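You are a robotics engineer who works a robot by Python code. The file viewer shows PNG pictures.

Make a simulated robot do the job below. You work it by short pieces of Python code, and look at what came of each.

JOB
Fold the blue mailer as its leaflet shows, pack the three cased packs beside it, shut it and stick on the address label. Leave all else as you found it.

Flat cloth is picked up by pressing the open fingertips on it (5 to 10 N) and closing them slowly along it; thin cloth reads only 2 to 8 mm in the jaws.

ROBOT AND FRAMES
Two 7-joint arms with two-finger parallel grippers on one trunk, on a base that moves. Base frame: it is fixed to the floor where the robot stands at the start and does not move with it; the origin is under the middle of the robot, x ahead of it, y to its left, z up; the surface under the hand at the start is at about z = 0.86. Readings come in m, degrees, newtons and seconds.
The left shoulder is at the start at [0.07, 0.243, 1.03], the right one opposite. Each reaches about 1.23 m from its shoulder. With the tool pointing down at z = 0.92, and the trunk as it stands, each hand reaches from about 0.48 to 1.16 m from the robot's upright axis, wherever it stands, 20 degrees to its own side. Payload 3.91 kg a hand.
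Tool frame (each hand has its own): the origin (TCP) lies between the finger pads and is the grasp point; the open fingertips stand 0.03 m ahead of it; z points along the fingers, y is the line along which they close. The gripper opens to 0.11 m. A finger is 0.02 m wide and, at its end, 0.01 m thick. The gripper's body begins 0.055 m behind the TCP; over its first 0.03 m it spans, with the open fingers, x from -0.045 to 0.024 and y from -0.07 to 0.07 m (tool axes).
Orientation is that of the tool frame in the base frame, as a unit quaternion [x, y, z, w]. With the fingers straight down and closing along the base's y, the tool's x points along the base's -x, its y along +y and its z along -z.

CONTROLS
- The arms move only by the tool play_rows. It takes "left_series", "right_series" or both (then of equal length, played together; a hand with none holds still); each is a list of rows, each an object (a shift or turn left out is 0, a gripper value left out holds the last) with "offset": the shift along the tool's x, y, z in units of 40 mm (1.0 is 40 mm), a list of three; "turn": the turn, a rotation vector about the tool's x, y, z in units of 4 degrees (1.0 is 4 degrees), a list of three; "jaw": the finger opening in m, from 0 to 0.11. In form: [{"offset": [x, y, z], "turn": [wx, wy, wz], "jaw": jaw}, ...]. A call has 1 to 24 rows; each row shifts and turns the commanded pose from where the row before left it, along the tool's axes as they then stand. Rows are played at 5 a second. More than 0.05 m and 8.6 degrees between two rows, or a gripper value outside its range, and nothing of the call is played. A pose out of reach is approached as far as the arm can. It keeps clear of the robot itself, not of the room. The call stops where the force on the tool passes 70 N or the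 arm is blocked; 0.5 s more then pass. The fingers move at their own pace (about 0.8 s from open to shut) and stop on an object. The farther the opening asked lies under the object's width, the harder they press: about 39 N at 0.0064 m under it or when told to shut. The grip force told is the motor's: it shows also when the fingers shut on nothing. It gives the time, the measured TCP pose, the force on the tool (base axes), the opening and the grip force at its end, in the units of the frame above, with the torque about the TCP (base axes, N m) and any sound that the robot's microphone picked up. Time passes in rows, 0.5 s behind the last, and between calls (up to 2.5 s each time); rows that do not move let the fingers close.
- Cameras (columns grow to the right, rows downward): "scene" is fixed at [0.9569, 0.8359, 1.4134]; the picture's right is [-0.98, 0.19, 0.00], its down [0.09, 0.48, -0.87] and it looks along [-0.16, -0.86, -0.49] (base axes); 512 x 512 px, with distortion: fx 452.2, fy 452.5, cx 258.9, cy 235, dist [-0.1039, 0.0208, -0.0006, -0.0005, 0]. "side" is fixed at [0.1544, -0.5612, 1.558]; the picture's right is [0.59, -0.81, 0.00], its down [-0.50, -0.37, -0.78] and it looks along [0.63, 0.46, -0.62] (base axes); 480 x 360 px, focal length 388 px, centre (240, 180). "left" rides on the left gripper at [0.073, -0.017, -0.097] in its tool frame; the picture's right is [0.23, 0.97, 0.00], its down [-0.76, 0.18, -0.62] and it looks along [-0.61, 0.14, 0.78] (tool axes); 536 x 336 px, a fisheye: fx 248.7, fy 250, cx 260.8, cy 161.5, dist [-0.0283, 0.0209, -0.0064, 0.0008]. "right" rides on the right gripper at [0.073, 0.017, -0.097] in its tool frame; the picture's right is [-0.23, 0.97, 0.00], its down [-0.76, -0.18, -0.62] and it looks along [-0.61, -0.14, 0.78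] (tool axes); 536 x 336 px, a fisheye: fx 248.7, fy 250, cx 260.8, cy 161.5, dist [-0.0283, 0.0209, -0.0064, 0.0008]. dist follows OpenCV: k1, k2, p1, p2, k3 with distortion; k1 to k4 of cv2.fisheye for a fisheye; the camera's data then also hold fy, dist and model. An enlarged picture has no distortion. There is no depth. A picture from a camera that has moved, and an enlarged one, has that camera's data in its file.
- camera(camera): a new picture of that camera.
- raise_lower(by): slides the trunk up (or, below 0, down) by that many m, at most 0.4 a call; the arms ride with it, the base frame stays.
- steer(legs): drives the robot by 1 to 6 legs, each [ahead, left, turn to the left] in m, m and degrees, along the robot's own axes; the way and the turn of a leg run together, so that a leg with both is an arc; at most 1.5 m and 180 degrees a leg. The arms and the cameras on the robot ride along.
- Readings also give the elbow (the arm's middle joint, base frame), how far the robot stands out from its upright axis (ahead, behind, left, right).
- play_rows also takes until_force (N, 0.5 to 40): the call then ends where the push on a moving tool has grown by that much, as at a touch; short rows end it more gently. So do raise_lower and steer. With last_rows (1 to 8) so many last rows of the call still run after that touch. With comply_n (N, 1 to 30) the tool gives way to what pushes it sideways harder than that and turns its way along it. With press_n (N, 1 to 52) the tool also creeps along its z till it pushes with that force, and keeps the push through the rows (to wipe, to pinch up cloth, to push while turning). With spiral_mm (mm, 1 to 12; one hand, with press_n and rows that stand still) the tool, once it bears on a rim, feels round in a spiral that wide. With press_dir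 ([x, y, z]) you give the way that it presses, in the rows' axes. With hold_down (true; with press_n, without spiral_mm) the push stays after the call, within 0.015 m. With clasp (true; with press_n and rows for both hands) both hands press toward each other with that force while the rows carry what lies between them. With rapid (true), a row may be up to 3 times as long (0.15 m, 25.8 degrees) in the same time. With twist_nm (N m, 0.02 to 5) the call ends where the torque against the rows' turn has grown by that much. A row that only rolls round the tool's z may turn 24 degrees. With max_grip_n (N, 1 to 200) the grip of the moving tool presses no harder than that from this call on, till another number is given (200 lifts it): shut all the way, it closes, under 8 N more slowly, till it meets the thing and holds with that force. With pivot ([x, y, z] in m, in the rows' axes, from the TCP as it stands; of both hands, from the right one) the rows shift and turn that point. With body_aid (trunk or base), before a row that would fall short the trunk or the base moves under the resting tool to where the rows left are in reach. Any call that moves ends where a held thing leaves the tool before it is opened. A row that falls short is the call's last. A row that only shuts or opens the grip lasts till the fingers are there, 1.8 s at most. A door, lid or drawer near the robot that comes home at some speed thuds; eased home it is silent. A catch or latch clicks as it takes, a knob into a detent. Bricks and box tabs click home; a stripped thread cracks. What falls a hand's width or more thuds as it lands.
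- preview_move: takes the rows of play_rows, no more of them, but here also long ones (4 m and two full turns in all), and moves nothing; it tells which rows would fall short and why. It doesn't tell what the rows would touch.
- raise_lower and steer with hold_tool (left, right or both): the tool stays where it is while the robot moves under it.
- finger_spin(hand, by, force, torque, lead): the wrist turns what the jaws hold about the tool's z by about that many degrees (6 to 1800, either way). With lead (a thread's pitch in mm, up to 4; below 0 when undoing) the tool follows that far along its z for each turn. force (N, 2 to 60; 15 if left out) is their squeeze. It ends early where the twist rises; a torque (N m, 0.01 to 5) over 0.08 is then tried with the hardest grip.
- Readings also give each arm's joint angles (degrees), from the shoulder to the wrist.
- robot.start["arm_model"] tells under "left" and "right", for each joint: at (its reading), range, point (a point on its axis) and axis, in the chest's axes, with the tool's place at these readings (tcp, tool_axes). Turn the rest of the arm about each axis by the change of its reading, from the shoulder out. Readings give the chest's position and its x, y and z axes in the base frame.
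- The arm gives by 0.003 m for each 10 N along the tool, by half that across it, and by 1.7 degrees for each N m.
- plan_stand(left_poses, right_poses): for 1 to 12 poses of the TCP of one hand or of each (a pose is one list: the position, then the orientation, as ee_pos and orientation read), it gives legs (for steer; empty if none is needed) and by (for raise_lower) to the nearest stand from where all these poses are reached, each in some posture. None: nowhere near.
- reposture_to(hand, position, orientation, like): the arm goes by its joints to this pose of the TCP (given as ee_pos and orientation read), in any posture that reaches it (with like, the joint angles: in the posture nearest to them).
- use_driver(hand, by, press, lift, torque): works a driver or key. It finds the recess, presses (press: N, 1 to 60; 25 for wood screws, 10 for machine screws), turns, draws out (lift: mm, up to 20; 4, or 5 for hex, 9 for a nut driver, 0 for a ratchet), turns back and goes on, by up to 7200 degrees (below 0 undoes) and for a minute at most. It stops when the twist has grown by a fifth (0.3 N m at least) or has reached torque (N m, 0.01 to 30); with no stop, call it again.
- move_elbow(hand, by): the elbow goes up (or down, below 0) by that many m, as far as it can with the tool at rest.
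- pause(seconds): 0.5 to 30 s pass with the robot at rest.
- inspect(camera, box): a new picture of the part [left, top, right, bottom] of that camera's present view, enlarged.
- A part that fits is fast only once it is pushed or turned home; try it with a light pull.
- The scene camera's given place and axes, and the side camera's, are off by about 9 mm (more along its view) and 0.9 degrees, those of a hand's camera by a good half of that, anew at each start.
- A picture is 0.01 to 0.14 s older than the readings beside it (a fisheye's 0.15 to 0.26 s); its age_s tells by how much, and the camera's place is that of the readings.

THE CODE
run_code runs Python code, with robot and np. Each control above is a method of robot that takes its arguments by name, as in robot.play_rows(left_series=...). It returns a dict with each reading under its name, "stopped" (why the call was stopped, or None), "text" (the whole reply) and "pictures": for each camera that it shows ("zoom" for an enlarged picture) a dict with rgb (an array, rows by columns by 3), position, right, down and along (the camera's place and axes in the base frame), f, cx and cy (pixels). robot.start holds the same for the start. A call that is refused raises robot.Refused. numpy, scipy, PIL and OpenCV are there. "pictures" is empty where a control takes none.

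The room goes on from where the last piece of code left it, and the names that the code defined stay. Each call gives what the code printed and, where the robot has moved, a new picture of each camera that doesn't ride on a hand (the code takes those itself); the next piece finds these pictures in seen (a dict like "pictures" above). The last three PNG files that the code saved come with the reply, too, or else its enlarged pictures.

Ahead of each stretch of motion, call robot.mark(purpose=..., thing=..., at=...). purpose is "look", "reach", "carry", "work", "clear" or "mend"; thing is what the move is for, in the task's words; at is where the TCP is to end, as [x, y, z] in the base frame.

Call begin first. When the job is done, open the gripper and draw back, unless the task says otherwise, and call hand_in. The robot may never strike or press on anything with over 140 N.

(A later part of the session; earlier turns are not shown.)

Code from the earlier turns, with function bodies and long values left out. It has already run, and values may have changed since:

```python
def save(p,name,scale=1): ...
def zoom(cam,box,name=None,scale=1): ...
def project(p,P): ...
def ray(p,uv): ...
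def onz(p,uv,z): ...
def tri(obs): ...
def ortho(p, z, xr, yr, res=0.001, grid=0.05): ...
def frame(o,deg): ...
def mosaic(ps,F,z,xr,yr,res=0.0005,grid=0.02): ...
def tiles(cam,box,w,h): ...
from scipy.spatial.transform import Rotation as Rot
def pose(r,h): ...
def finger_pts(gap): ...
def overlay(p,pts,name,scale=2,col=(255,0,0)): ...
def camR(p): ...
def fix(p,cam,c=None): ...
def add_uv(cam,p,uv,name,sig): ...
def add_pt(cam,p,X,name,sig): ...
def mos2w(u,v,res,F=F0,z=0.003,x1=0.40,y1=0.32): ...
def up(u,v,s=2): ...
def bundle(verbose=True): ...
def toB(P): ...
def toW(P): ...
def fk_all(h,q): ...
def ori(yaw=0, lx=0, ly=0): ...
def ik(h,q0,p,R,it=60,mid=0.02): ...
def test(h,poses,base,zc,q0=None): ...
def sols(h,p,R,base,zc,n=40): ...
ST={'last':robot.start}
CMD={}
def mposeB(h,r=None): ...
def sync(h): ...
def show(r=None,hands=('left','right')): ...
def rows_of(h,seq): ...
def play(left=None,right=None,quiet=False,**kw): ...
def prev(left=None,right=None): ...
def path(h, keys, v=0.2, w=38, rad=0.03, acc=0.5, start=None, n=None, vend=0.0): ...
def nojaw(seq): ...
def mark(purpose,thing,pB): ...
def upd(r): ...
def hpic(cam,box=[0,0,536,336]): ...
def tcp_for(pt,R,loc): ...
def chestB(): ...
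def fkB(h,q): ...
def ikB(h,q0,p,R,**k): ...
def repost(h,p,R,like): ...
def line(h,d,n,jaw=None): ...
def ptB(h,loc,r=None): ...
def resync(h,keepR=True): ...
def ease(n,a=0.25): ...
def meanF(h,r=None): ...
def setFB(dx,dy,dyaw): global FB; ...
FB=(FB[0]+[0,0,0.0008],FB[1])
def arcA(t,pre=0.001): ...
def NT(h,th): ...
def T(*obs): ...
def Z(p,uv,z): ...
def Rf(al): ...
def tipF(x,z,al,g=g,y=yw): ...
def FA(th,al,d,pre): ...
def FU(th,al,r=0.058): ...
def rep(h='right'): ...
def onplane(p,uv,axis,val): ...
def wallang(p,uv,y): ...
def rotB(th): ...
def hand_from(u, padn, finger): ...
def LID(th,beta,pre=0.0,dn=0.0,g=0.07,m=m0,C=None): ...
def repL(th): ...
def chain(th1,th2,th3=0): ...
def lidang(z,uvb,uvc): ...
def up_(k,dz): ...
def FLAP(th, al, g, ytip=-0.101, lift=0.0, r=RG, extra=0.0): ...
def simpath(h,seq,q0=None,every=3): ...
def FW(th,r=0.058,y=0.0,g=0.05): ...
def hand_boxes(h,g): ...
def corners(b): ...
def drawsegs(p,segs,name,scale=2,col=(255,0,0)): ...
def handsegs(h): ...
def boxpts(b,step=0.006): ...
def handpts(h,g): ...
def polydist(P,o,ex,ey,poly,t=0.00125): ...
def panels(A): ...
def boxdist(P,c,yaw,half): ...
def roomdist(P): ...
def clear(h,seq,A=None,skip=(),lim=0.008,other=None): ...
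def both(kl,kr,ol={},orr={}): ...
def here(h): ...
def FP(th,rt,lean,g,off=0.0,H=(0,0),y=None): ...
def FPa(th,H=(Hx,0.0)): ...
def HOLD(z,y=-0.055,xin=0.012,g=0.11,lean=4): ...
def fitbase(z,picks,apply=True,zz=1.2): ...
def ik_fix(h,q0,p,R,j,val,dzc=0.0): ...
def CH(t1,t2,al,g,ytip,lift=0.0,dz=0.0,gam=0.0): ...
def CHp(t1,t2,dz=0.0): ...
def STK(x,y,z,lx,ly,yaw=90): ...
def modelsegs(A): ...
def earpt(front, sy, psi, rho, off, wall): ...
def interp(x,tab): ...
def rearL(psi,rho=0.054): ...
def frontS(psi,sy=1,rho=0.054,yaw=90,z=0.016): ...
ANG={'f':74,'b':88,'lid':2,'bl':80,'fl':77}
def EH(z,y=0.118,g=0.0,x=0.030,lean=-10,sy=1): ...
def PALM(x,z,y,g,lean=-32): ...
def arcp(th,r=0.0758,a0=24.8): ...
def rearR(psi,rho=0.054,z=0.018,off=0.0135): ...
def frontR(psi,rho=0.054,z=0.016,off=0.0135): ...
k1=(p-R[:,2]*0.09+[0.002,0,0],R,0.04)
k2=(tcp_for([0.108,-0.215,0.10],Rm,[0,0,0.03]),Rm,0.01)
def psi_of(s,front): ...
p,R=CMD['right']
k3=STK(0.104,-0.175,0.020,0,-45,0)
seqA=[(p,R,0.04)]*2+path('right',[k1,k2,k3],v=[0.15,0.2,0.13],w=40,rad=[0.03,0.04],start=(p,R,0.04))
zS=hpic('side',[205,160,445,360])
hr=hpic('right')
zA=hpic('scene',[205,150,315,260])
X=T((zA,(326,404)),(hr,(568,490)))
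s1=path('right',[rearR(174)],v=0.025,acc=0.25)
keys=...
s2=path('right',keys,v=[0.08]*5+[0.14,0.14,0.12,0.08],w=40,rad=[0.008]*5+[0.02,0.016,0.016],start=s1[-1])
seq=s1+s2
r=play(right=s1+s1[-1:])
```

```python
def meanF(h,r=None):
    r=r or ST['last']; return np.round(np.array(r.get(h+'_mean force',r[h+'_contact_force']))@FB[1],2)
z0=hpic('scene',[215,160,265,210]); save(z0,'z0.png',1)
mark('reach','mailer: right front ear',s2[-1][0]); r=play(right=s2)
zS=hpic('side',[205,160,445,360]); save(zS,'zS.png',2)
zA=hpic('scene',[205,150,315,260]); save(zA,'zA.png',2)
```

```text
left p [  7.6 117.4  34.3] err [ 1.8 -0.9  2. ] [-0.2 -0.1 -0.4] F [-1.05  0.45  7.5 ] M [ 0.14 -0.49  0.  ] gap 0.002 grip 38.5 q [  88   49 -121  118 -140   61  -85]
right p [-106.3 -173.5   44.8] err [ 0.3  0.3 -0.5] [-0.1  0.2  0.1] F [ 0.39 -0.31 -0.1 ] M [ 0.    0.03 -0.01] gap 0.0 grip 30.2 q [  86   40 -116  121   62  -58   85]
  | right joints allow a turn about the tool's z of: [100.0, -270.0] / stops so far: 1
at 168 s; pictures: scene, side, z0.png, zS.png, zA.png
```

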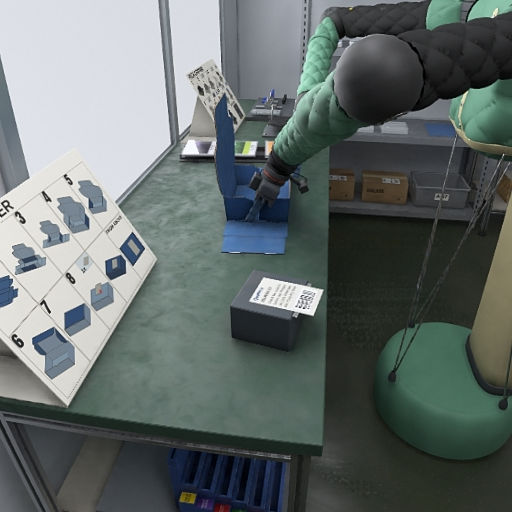

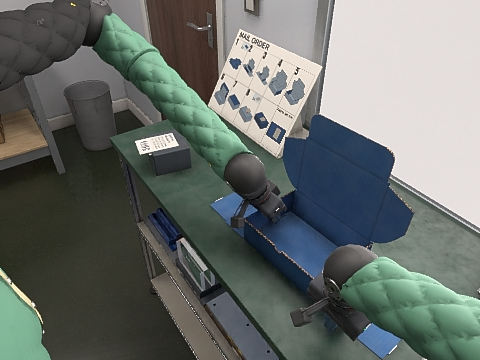

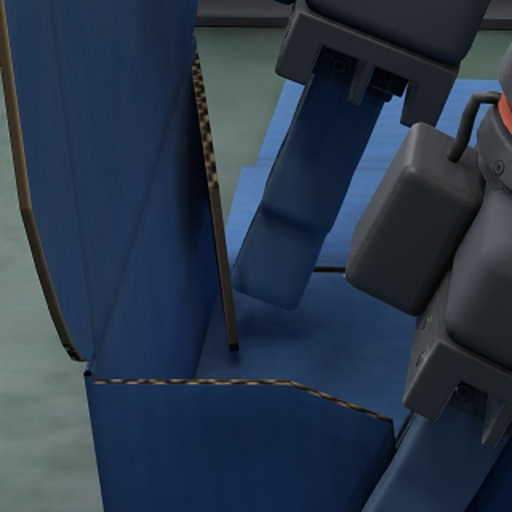

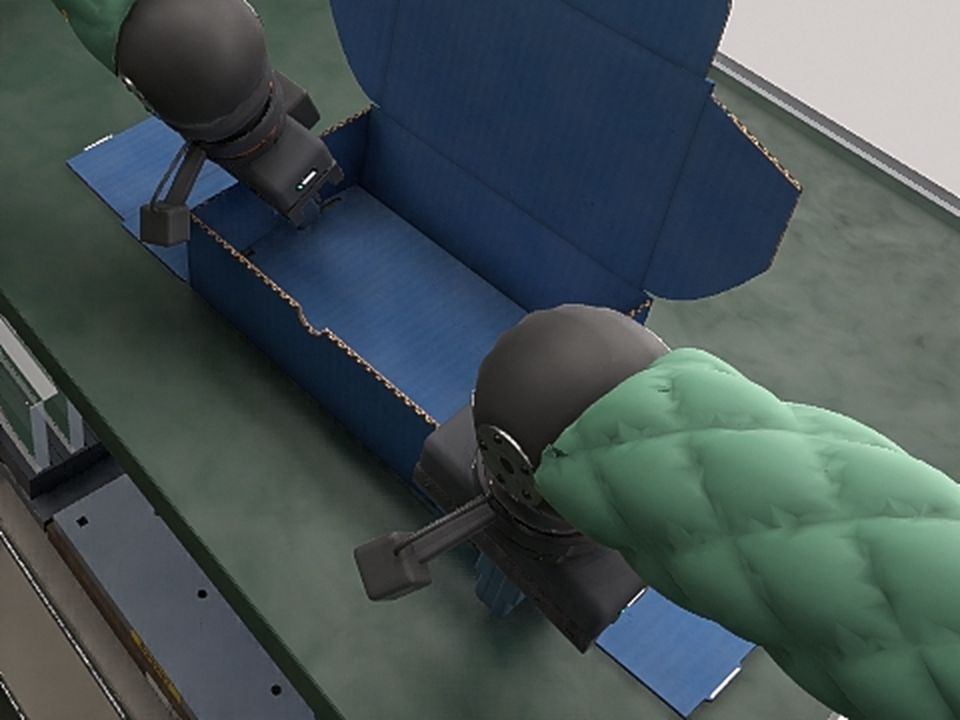

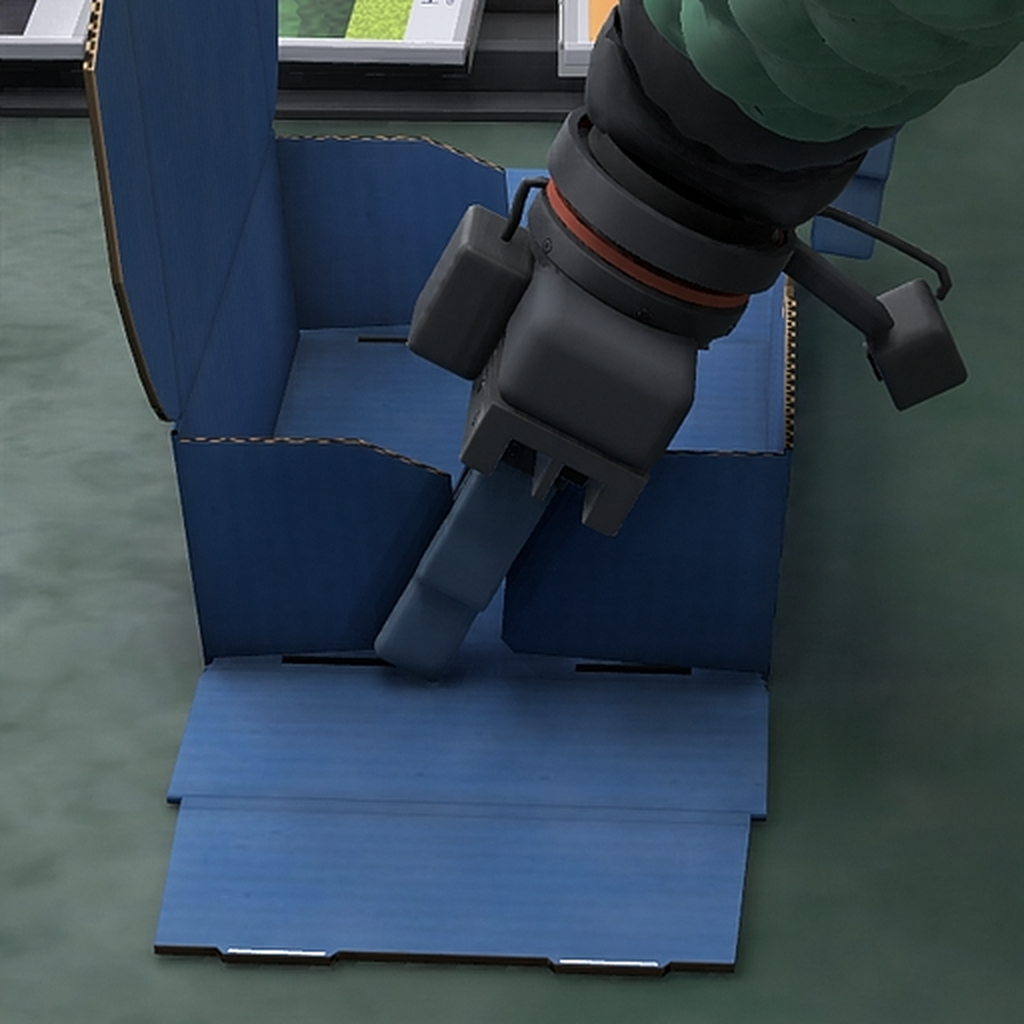

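```python
print('rear ear tip top',onplane(zA,(503,168),2,0.0615)*1000, 'knee',onplane(zA,(425,138),2,0.0715)*1000,'hinge top',onplane(zA,(277,137),2,0.071)*1000)
hr=hpic('right'); save(hr,'hr.png',2)
hl=hpic('left'); save(hl,'hl.png',2)
```

```text
rear ear tip top [   9.68926216 -116.64977819   61.5       ] knee [  34.99344341 -116.07918571   71.5       ] hinge top [  83.22738019 -115.59092297   71.        ]
at 168 s; pictures: hr.png, hl.png
```

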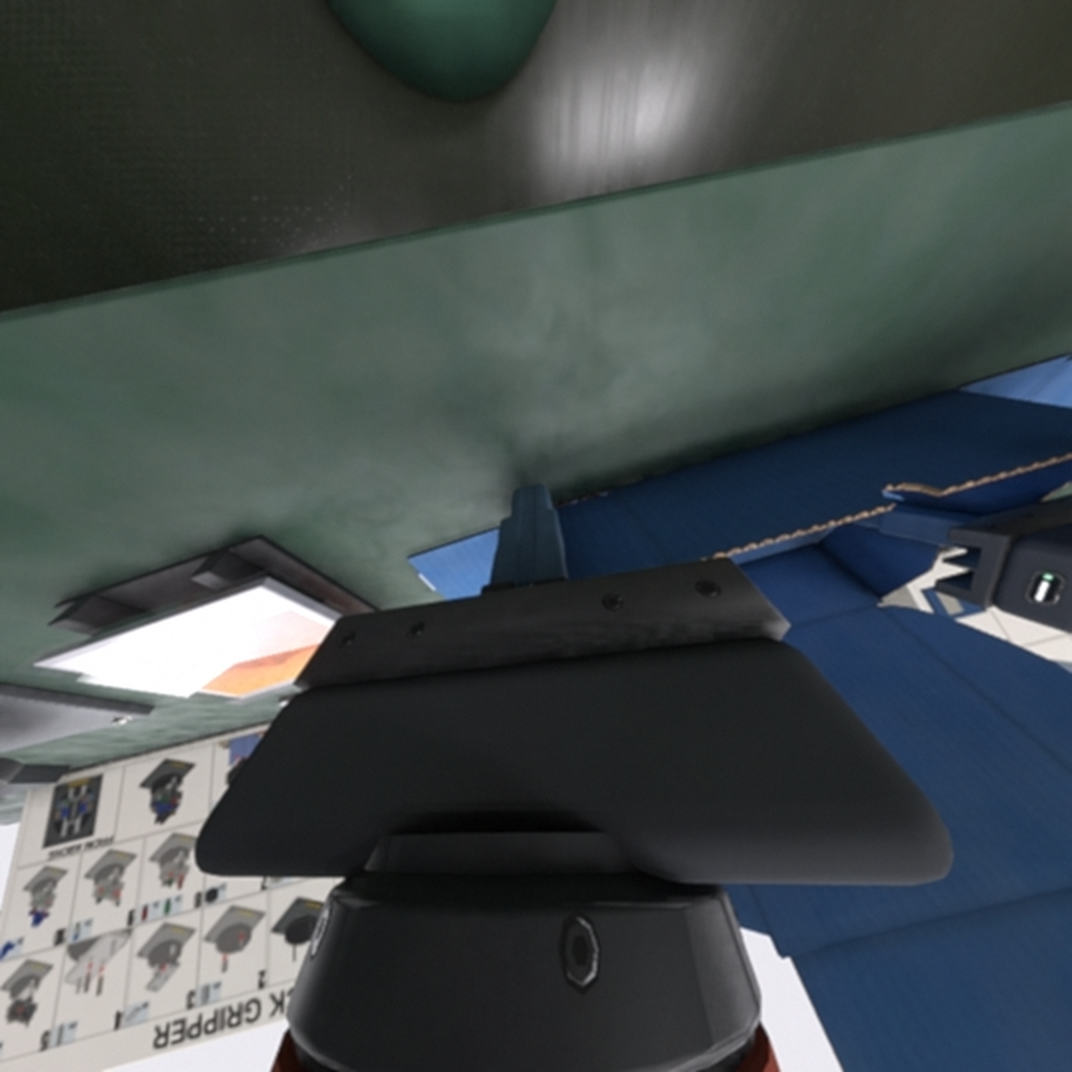

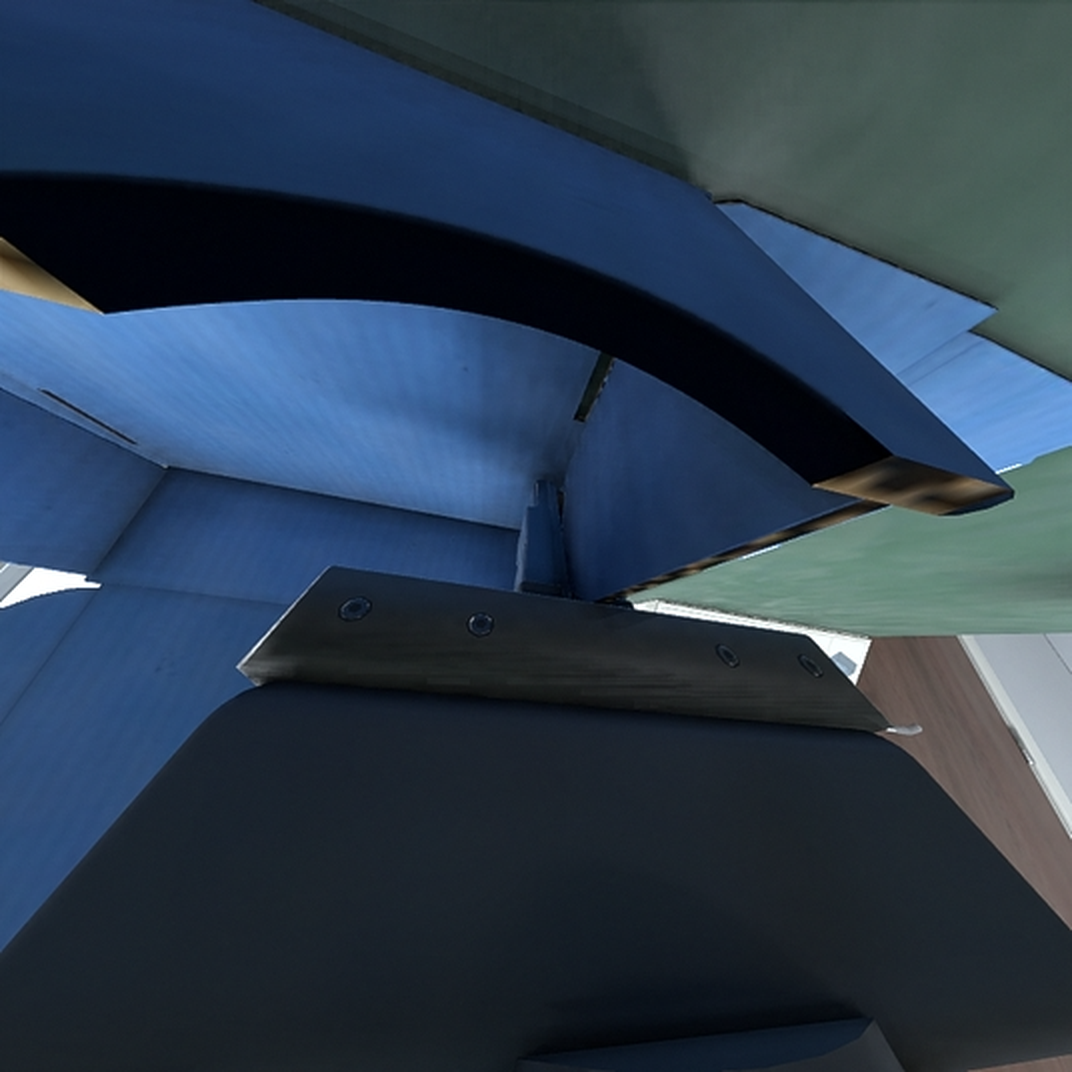

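```python
ANG.update(br=89)
keys=[frontR(a) for a in (0,15,30,45,60,75,90,105,120,135,150,162,172)]
seq=path('right',keys,v=[0.05]+[0.07]*9+[0.06,0.045,0.03],w=40,rad=0.007)
clear('right',seq,ANG,other=here('left'),lim=0.012,skip=('earfr',))
mark('work','mailer: right front ear',seq[-1][0])
r=play(right=seq); print(meanF('right'),meanF('left'))
zS=hpic('side',[205,160,445,360]); save(zS,'zS.png',2)
hr=hpic('right'); save(hr,'hr.png',2)
hl=hpic('left'); save(hl,'hl.png',2)
```

```text
clear right {'f/tip': (np.float64(9.9), 17), 'outr/tip': (np.float64(11.6), 3)}
left p [  6.7 118.2  33.4] err [ 0.9 -0.1  1.1] [-0.2 -0.  -0.1] F [-2.26  0.76  6.6 ] M [ 0.01 -0.34 -0.11] gap 0.002 grip 39.9 q [  88   49 -121  118 -140   61  -85]
right p [-56.3 -65.4  47. ] err [1.6 1.2 1. ] [ 0.1 -0.1 -0.4] F [-0.68 -0.17 -1.1 ] M [-0.02 -0.01  0.02] gap 0.0 grip 30.4 q [  88   22 -115  106   83  -66   80]
  | right joints allow a turn about the tool's z of: [90.0, -250.0] / stops so far: 1
[-0.68 -0.17 -1.1 ] [-2.26  0.76  6.6 ]
at 172 s; pictures: scene, side, zS.png, hr.png, hl.png
```

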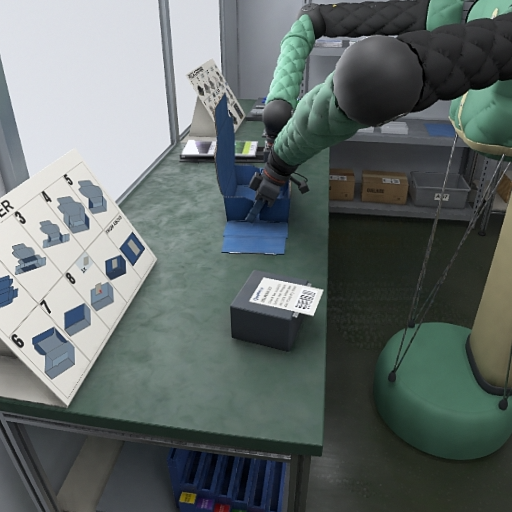

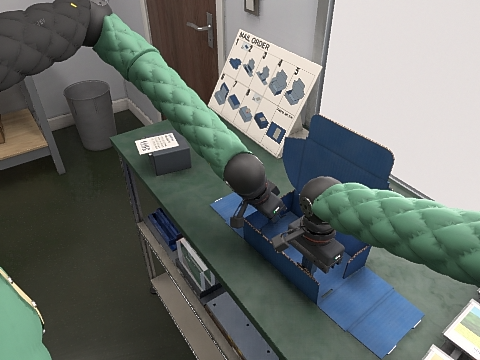

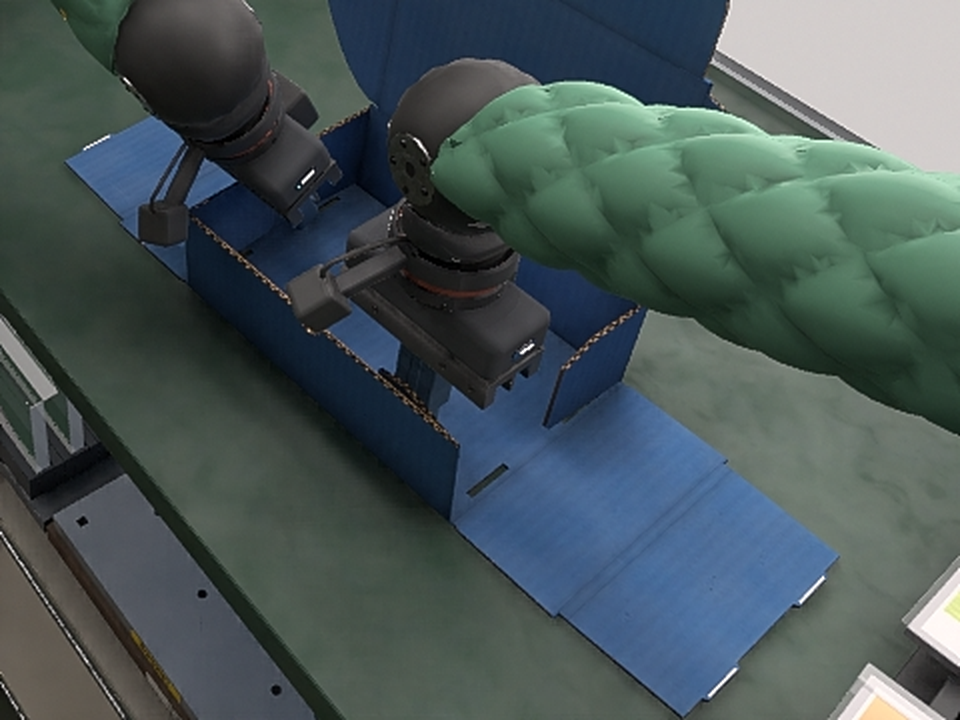

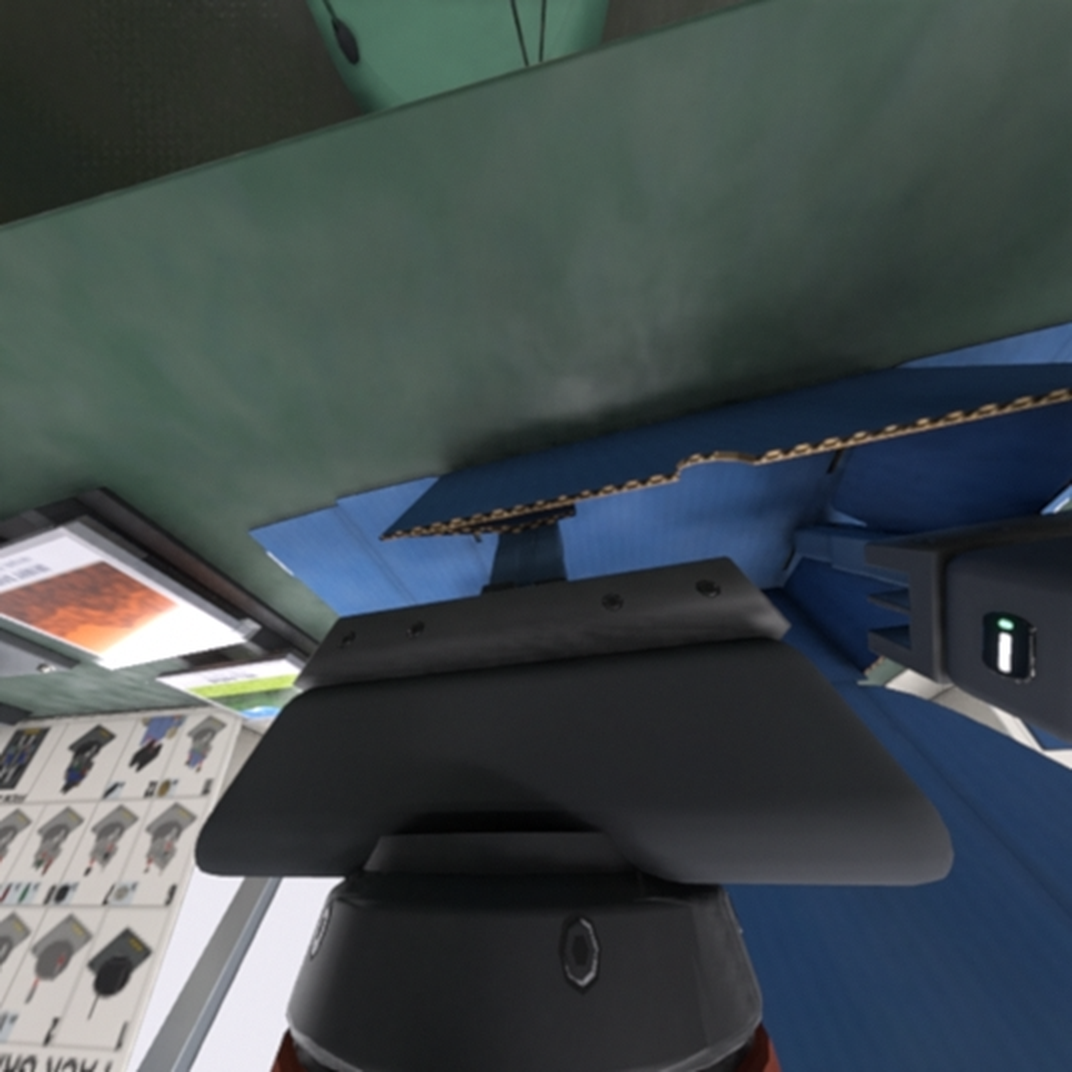

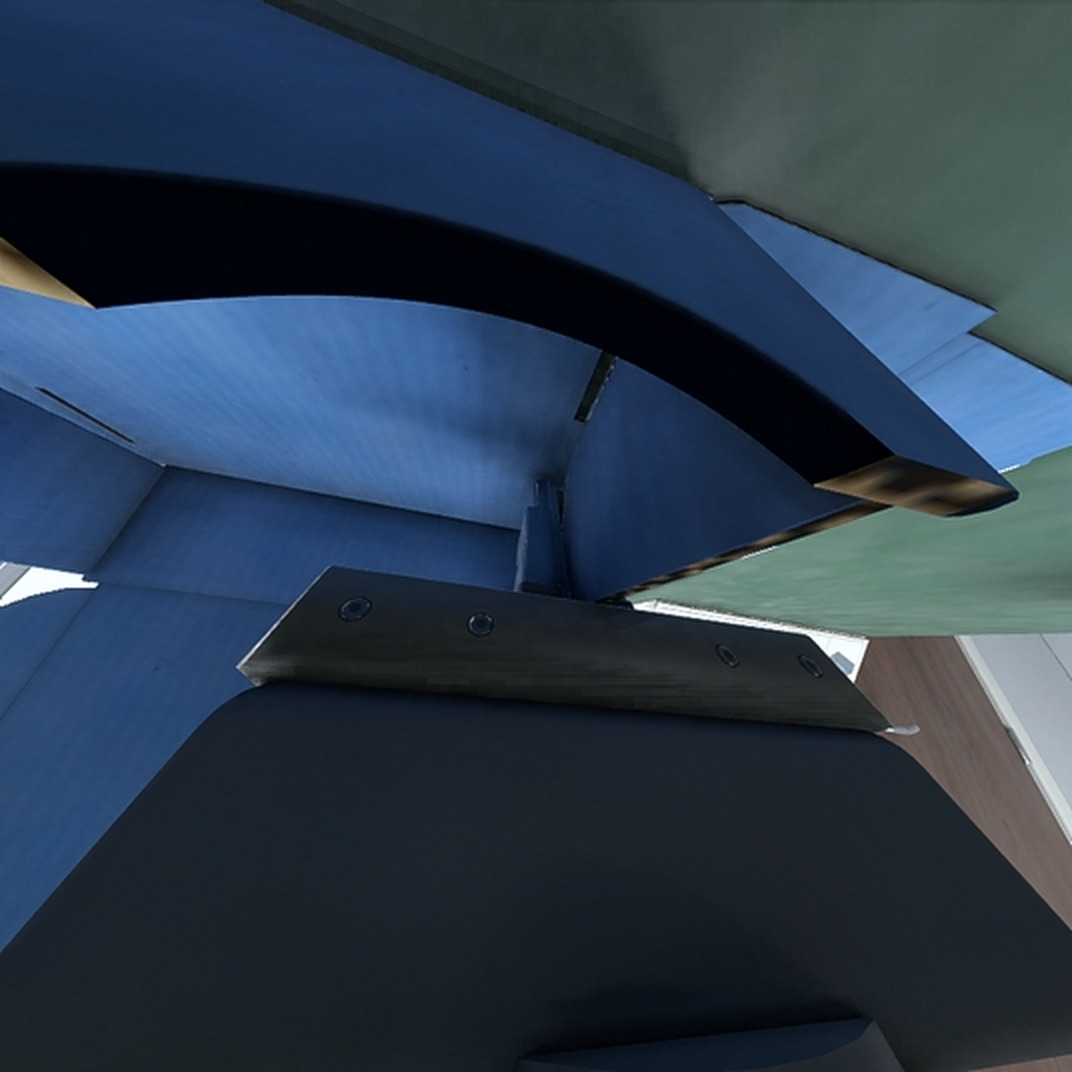

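```python
X=T((zS,(380,372)),(hr,(576,512))); print(X); H=T((zS,(458,444)),(hr,(383,539))); print(H)
print('psi',180-np.degrees(np.arctan2(X[0][0]+79.3+55*np.cos(np.radians(85)),X[0][1]+118)))
def SW(u,z,lam,g,sy=-1,corner='B',x=0.0,lx=0):
    # inner fingertip's corner (B back side, P pad side) at outward distance u, height z; hand's top leans outward by lam
    R=ori(0,lx,sy*lam); loc=[0,-sy*(g/2+(0.010 if corner=='B' else 0)),0.03]
    return (tcp_for([x,sy*u,z],R,loc),R,g)
def rollk(k,ang,y0,dz=0.0):
    Q=Rot.from_euler('x',ang,degrees=True).as_matrix(); c=np.array([0,y0,0.0]); return (c+Q@(k[0]-c)+[0,0,dz],Q@k[1],k[2])
LH=(CMD['left'][0].copy(),CMD['left'][1].copy(),0.0)
pre=SW(0.284,0.040,35,0.0)
keys=[frontR(a) for a in (150,130,110,90,78)]+[STK(-0.015,-0.21,0.026,0,-24,0),pre]
s2=path('right',keys,v=[0.08]*5+[0.14,0.14],w=40,rad=[0.008]*5+[0.03])
clear('right',s2,ANG,other=here('left'),lim=0.015,skip=('earfr',)); simpath('right',s2,every=5)
ins=SW(0.255,0.026,35,0.0)
clear('right',path('right',[ins],start=pre),None,lim=0.025)
Lroll=rollk(LH,-9,0.128,0.003); simpath('left',path('left',[Lroll]))
print(np.round(ptB('left',[0,0,0.03])*1000,1), np.round((Lroll[0]+Lroll[1]@[0,0,0.03])*1000,1))
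```

```text
(array([-70.1, -44.7,  56.4]), array([0.2, 0.2]))
(array([ -85.9, -115.9,   75. ]), array([0.4, 0.4]))
psi 169.19182223843248
clear right {'D/fing': (np.float64(11.9), 13), 'D/tip': (np.float64(9.5), 14), 'base/tip': (np.float64(12.6), 4), 'f/fing': (np.float64(14.8), 0), 'f/tip': (np.float64(12.2), 0), 'outr/tip': (np.float64(12.4), 6), 'table/tip': (np.float64(14.4), 6)}
0 [-56. -68.  46.] [  84   24 -111  105   82  -69   78] err 0 0 elb [-0.17 -0.52  0.42] wr [-0.05 -0.07  0.24]
5 [ -24. -125.   46.] [ 73  33 -97 104  78 -71  67] err 0 0 elb [-0.23 -0.59  0.35] wr [-0.02 -0.16  0.23]
10 [ -12. -239.   54.] [ 63  48 -83 105  86 -61  47] err 0 0 elb [-0.34 -0.69  0.31] wr [-0.01 -0.32  0.22]
14 [   0. -309.   59.] [ 56  53 -74 101  97 -61  32] err 0 0 elb [-0.39 -0.72  0.3 ] wr [-0.   -0.42  0.21]
clear right {'D/fing': (np.float64(12.4), 0), 'D/rail': (np.float64(22.9), 1), 'D/tip': (np.float64(17.5), 0), 'H/fing': (np.float64(24.8), 0), 'table/tip': (np.float64(15.0), 1)}
0 [  6. 119.  33.] [  82   51 -115  117 -141   61  -88] err 0 0 elb [-0.22  0.56  0.42] wr [-0.08  0.13  0.2 ]
2 [  6. 123.  36.] [  74   55 -104  118 -141   57  -92] err 0 0 elb [-0.25  0.59  0.38] wr [-0.08  0.15  0.2 ]
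[ 20.6 118.1   6.8] [ 19.7 119.3  10.1]
at 172 s; pictures: none, as the robot has not moved
```

```python
pre=SW(0.282,0.044,35,0.0)
keys=[frontR(a) for a in (150,130,110,90,78)]+[STK(-0.015,-0.21,0.028,0,-24,0),pre]
s2=path('right',keys,v=[0.08]*5+[0.14,0.14],w=40,rad=[0.008]*5+[0.03])
sl=[rollk(LH,-9*t,0.128,0.003*min(1,3*t)) for t in ease(6,0.35)]
sl=here('left')*(len(s2)-1)+sl
mark('reach','mailer: right side wall',pre[0])
r=play(left=sl,right=s2)
zS=hpic('side',[205,160,445,360]); save(zS,'zS.png',2)
hr=hpic('right'); save(hr,'hr.png',2)
zA=hpic('scene',[205,130,315,260]); save(zA,'zA.png',2)
```

```text
left p [  7.5 122.8  35.5] err [ 1.7 -0.6 -0.9] [0.4 0.6 0. ] F [-0.66  0.55  1.5 ] M [ 0.21 -0.1   0.04] gap 0.002 grip 39.2 q [  86   52 -119  118 -141   52  -85]
right p [   0.2 -306.    63.5] err [0.2 1.4 0.7] [-0.1  0.3  0. ] F [ 0.39 -0.31 -0.2 ] M [-0.    0.01  0.04] gap 0.0 grip 30.4 q [  78   53 -103  102  109  -47   30]
  | left joints allow a turn about the tool's z of: [110.0, -320.0] / right joints allow a turn about the tool's z of: [170.0, -200.0] / stops so far: 1
at 177 s; pictures: scene, side, zS.png, hr.png, zA.png
```

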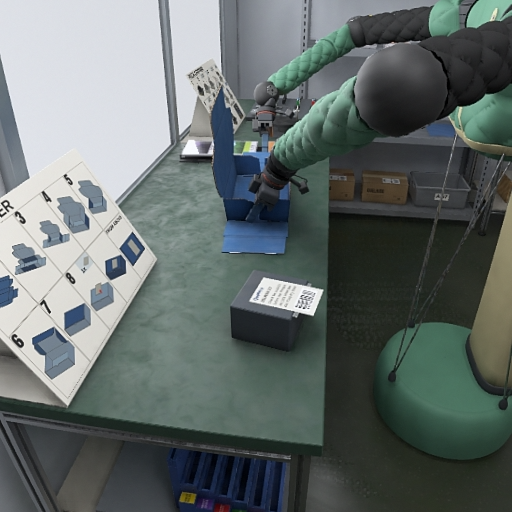

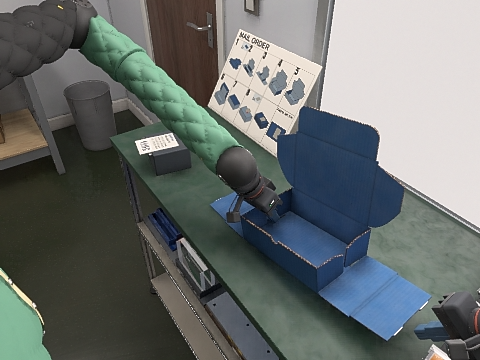

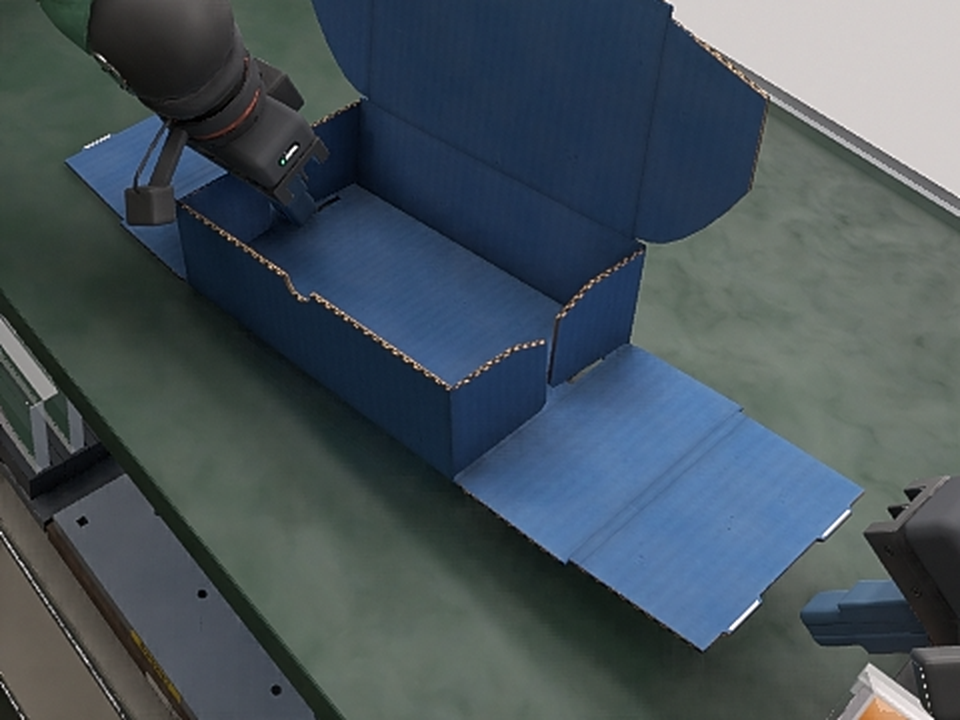

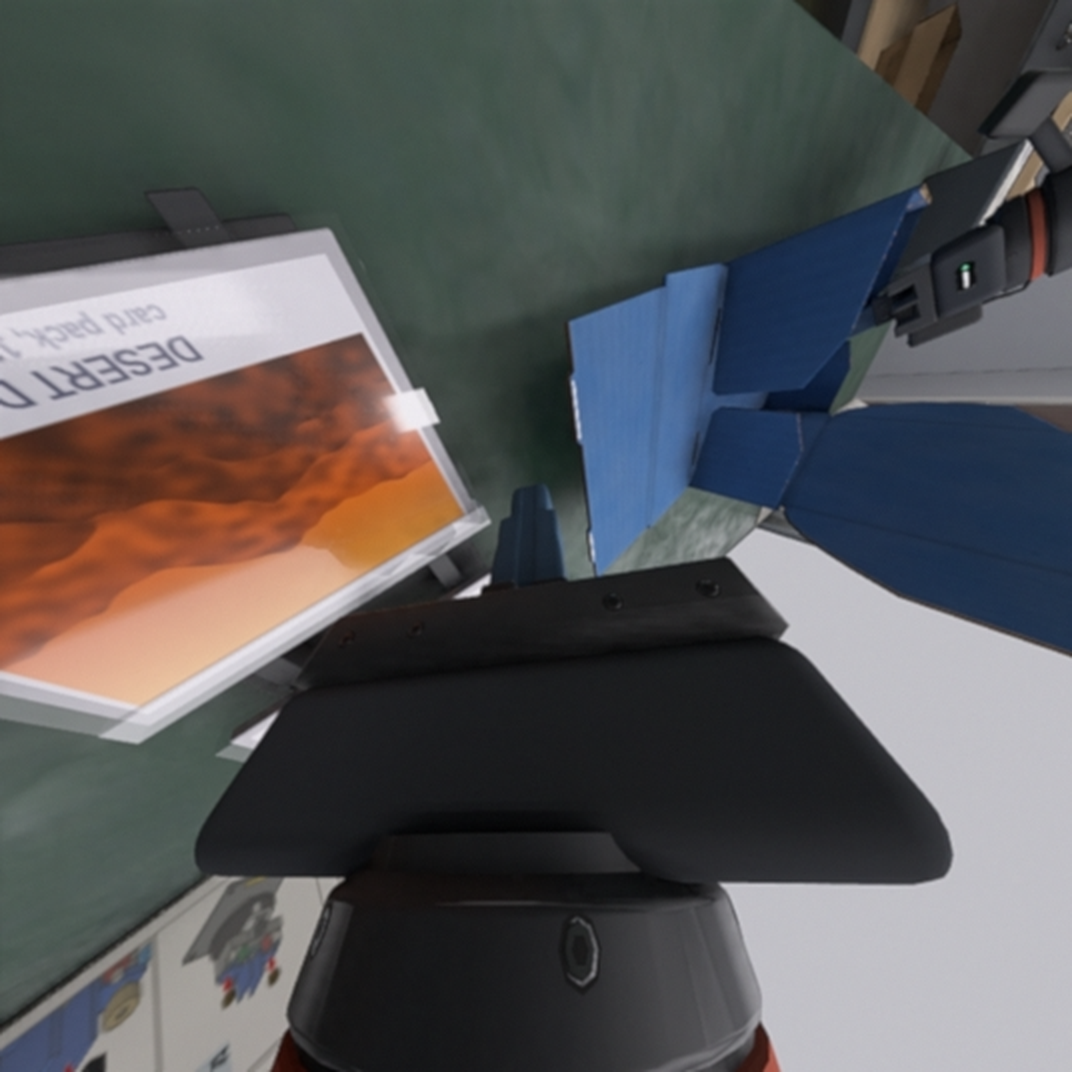

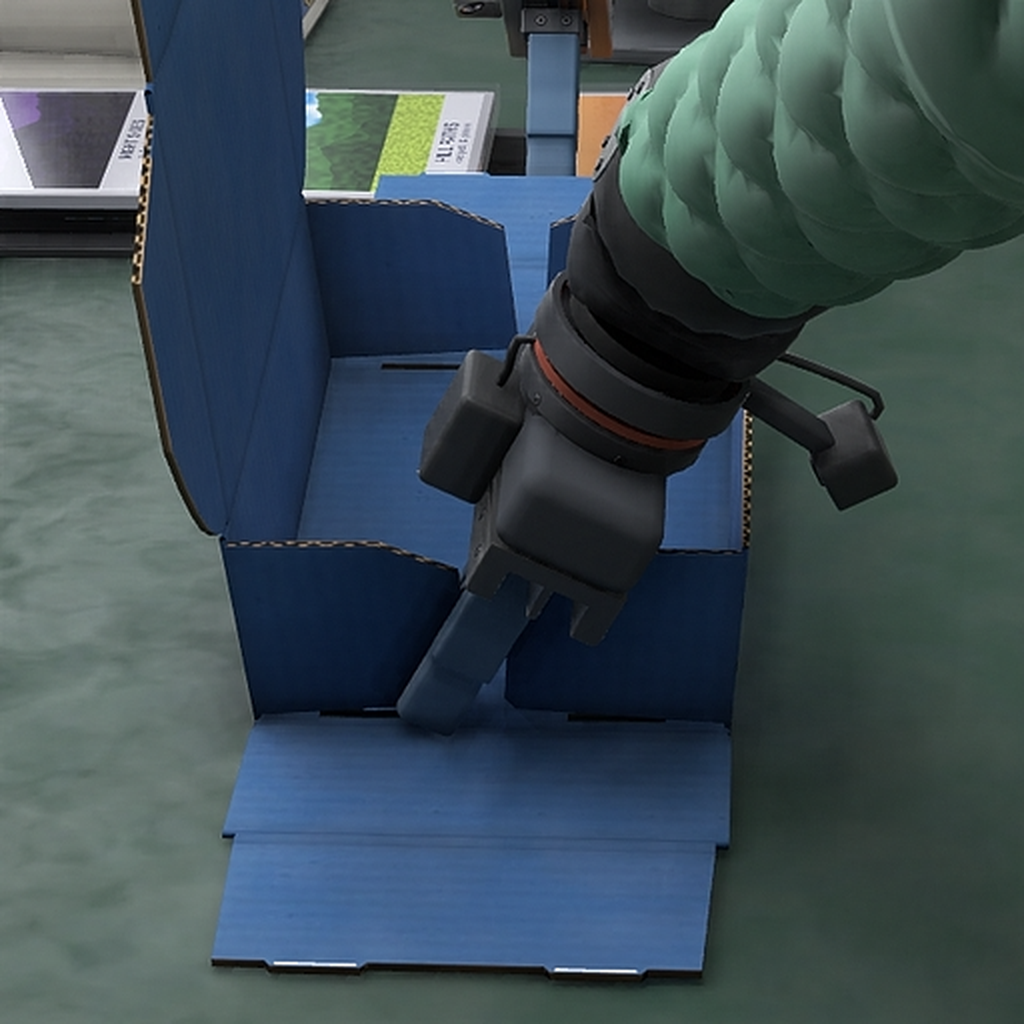

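```python
print('near corner',T((zS,(704,649)),(hr,(568,323))))
print('far corner',T((zS,(864,492)),(hr,(598,573)),(zA,(382,177))))
print('front ear tip top',T((zS,(544,341)),(hr,(800,388))),'hinge top',T((zS,(452,389)),(hr,(922,190))))
print('rear ear tip top',T((zS,(556,319)),(hr,(799,413)),(zA,(503,227))),'hinge top',T((zS,(643,247)),(hr,(781,506))))
print('crease near',T((zS,(457,482)),(hr,(724,264))),'far',T((zS,(633,343)),(hr,(691,485))))
print(np.round(ptB('right',[0,0.01,0.03])*1000,1))
# pack D corners, seen on the way
for uv in [(330,229),(487,512),(150,726)]: print(Z(hr,uv,31))
```

```text
near corner (array([ -73.9, -266.2,   60.3]), array([0.1, 0.1]))
far corner (array([  70.7, -266.1,   58.4]), array([1.4, 1.4, 0.5]))
front ear tip top (array([  -8. , -107.5,   94.7]), array([0.3, 0.3])) hinge top (array([ -83.7, -104.7,  110.1]), array([0.7, 0.7]))
rear ear tip top (array([   8.9, -102.1,   97. ]), array([0.8, 0.9, 0.3])) hinge top (array([  81.1, -104.9,  109.5]), array([0.3, 0.3]))
crease near (array([ -81.2, -117.2,   39.2]), array([0.4, 0.4])) far (array([  73.7, -119.4,   42.7]), array([0.4, 0.4]))
[   0.1 -280.6   44.6]
[-111.1 -327.3   31. ]
[  -2.8 -316.9   31. ]
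[   8.7 -474.    31. ]
at 177 s; pictures: none, as the robot has not moved
```

```python
ANG.update(fr=88,br=91)
def arcB(th,r=0.130): t=np.radians(th); return 0.121+r*np.cos(t)+0.00125*np.sin(t), 0.0003+r*np.sin(t)-0.00125*np.cos(t)
def topB(ph,r=0.057): t=np.radians(ph); return 0.121-r*np.sin(t)+0.00125*np.cos(t), 0.0733+r*np.cos(t)+0.00125*np.sin(t)
ins=SW(0.251,0.027,35,0.0)
sa=path('right',[ins],v=0.07,acc=0.3)
keys=[SW(*arcB(t),l,g) for t,l,g in ((20,35,0),(32,35,0),(45,35,0.0),(57,34,0.014),(68,32,0.028),(79,30,0.042),(90,28,0.054))]+[SW(*topB(14),27,0.054)]
sb=path('right',keys,v=[0.04,0.05,0.08,0.08,0.08,0.08,0.07,0.05],rad=0.012,start=ins)
LH1=rollk(LH,1.0,0.118)
sl=here('left')*len(sa)+[rollk(LH,-9+10*t,0.128-0.01*t,0.003*min(1,3*(1-t))) for t in ease(6,0.35)]
print(len(sa),len(sb)); simpath('right',sa+sb,every=4); clear('right',sa+sb,ANG,skip=('outr','inr'),lim=0.012)
mark('work','mailer: right side wall',sb[-1][0])
r=play(left=sl,right=sa+sb)
zS=hpic('side',[205,160,445,360]); save(zS,'zS.png',2)
hr=hpic('right'); save(hr,'hr.png',2)
zA=hpic('scene',[205,130,315,260]); save(zA,'zA.png',2)
```

```text
5 16
0 [   0. -305.   61.] [ 74  53 -98 101 107 -49  30] err 0 0 elb [-0.35 -0.73  0.38] wr [-0.   -0.41  0.22]
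4 [   0. -276.   46.] [ 64  51 -86 101  99 -54  34] err 0 0 elb [-0.36 -0.72  0.32] wr [-0.   -0.39  0.2 ]
8 [   0. -267.   66.] [ 60  50 -79 102  96 -58  37] err 0 0 elb [-0.36 -0.71  0.3 ] wr [-0.   -0.38  0.22]
12 [   0. -241.  108.] [ 59  49 -74 105  94 -62  42] err 0 0 elb [-0.35 -0.7   0.3 ] wr [-0.   -0.35  0.26]
16 [   0. -187.  138.] [ 62  44 -75 107  88 -67  52] err 0 0 elb [-0.31 -0.67  0.3 ] wr [-0.   -0.28  0.3 ]
20 [   0. -155.  139.] [ 64  41 -76 107  85 -69  56] err 0 0 elb [-0.29 -0.65  0.3 ] wr [-0.   -0.24  0.31]
clear right {}
left p [  7.4 116.9  34.4] err [ 1.5 -0.8  2.1] [-0.4  0.1 -0.2] F [-1.53 -0.08  5.7 ] M [-0.35 -0.31 -0.07] gap 0.0021 grip 39.0 q [  87   49 -120  118 -140   62  -85]
right p [   0.3 -153.6  139.5] err [0.3 1.4 0.7] [ 0.2 -0.  -0.2] F [ 0.   -0.82 -0.6 ] M [-0.05 -0.02  0.05] gap 0.0584 grip 0.0 q [  88   41 -106  108   97  -50   57]
  | left joints allow a turn about the tool's z of: [100.0, -310.0] / right joints allow a turn about the tool's z of: [140.0, -220.0] / stops so far: 1
at 182 s; pictures: scene, side, zS.png, hr.png, zA.png
```

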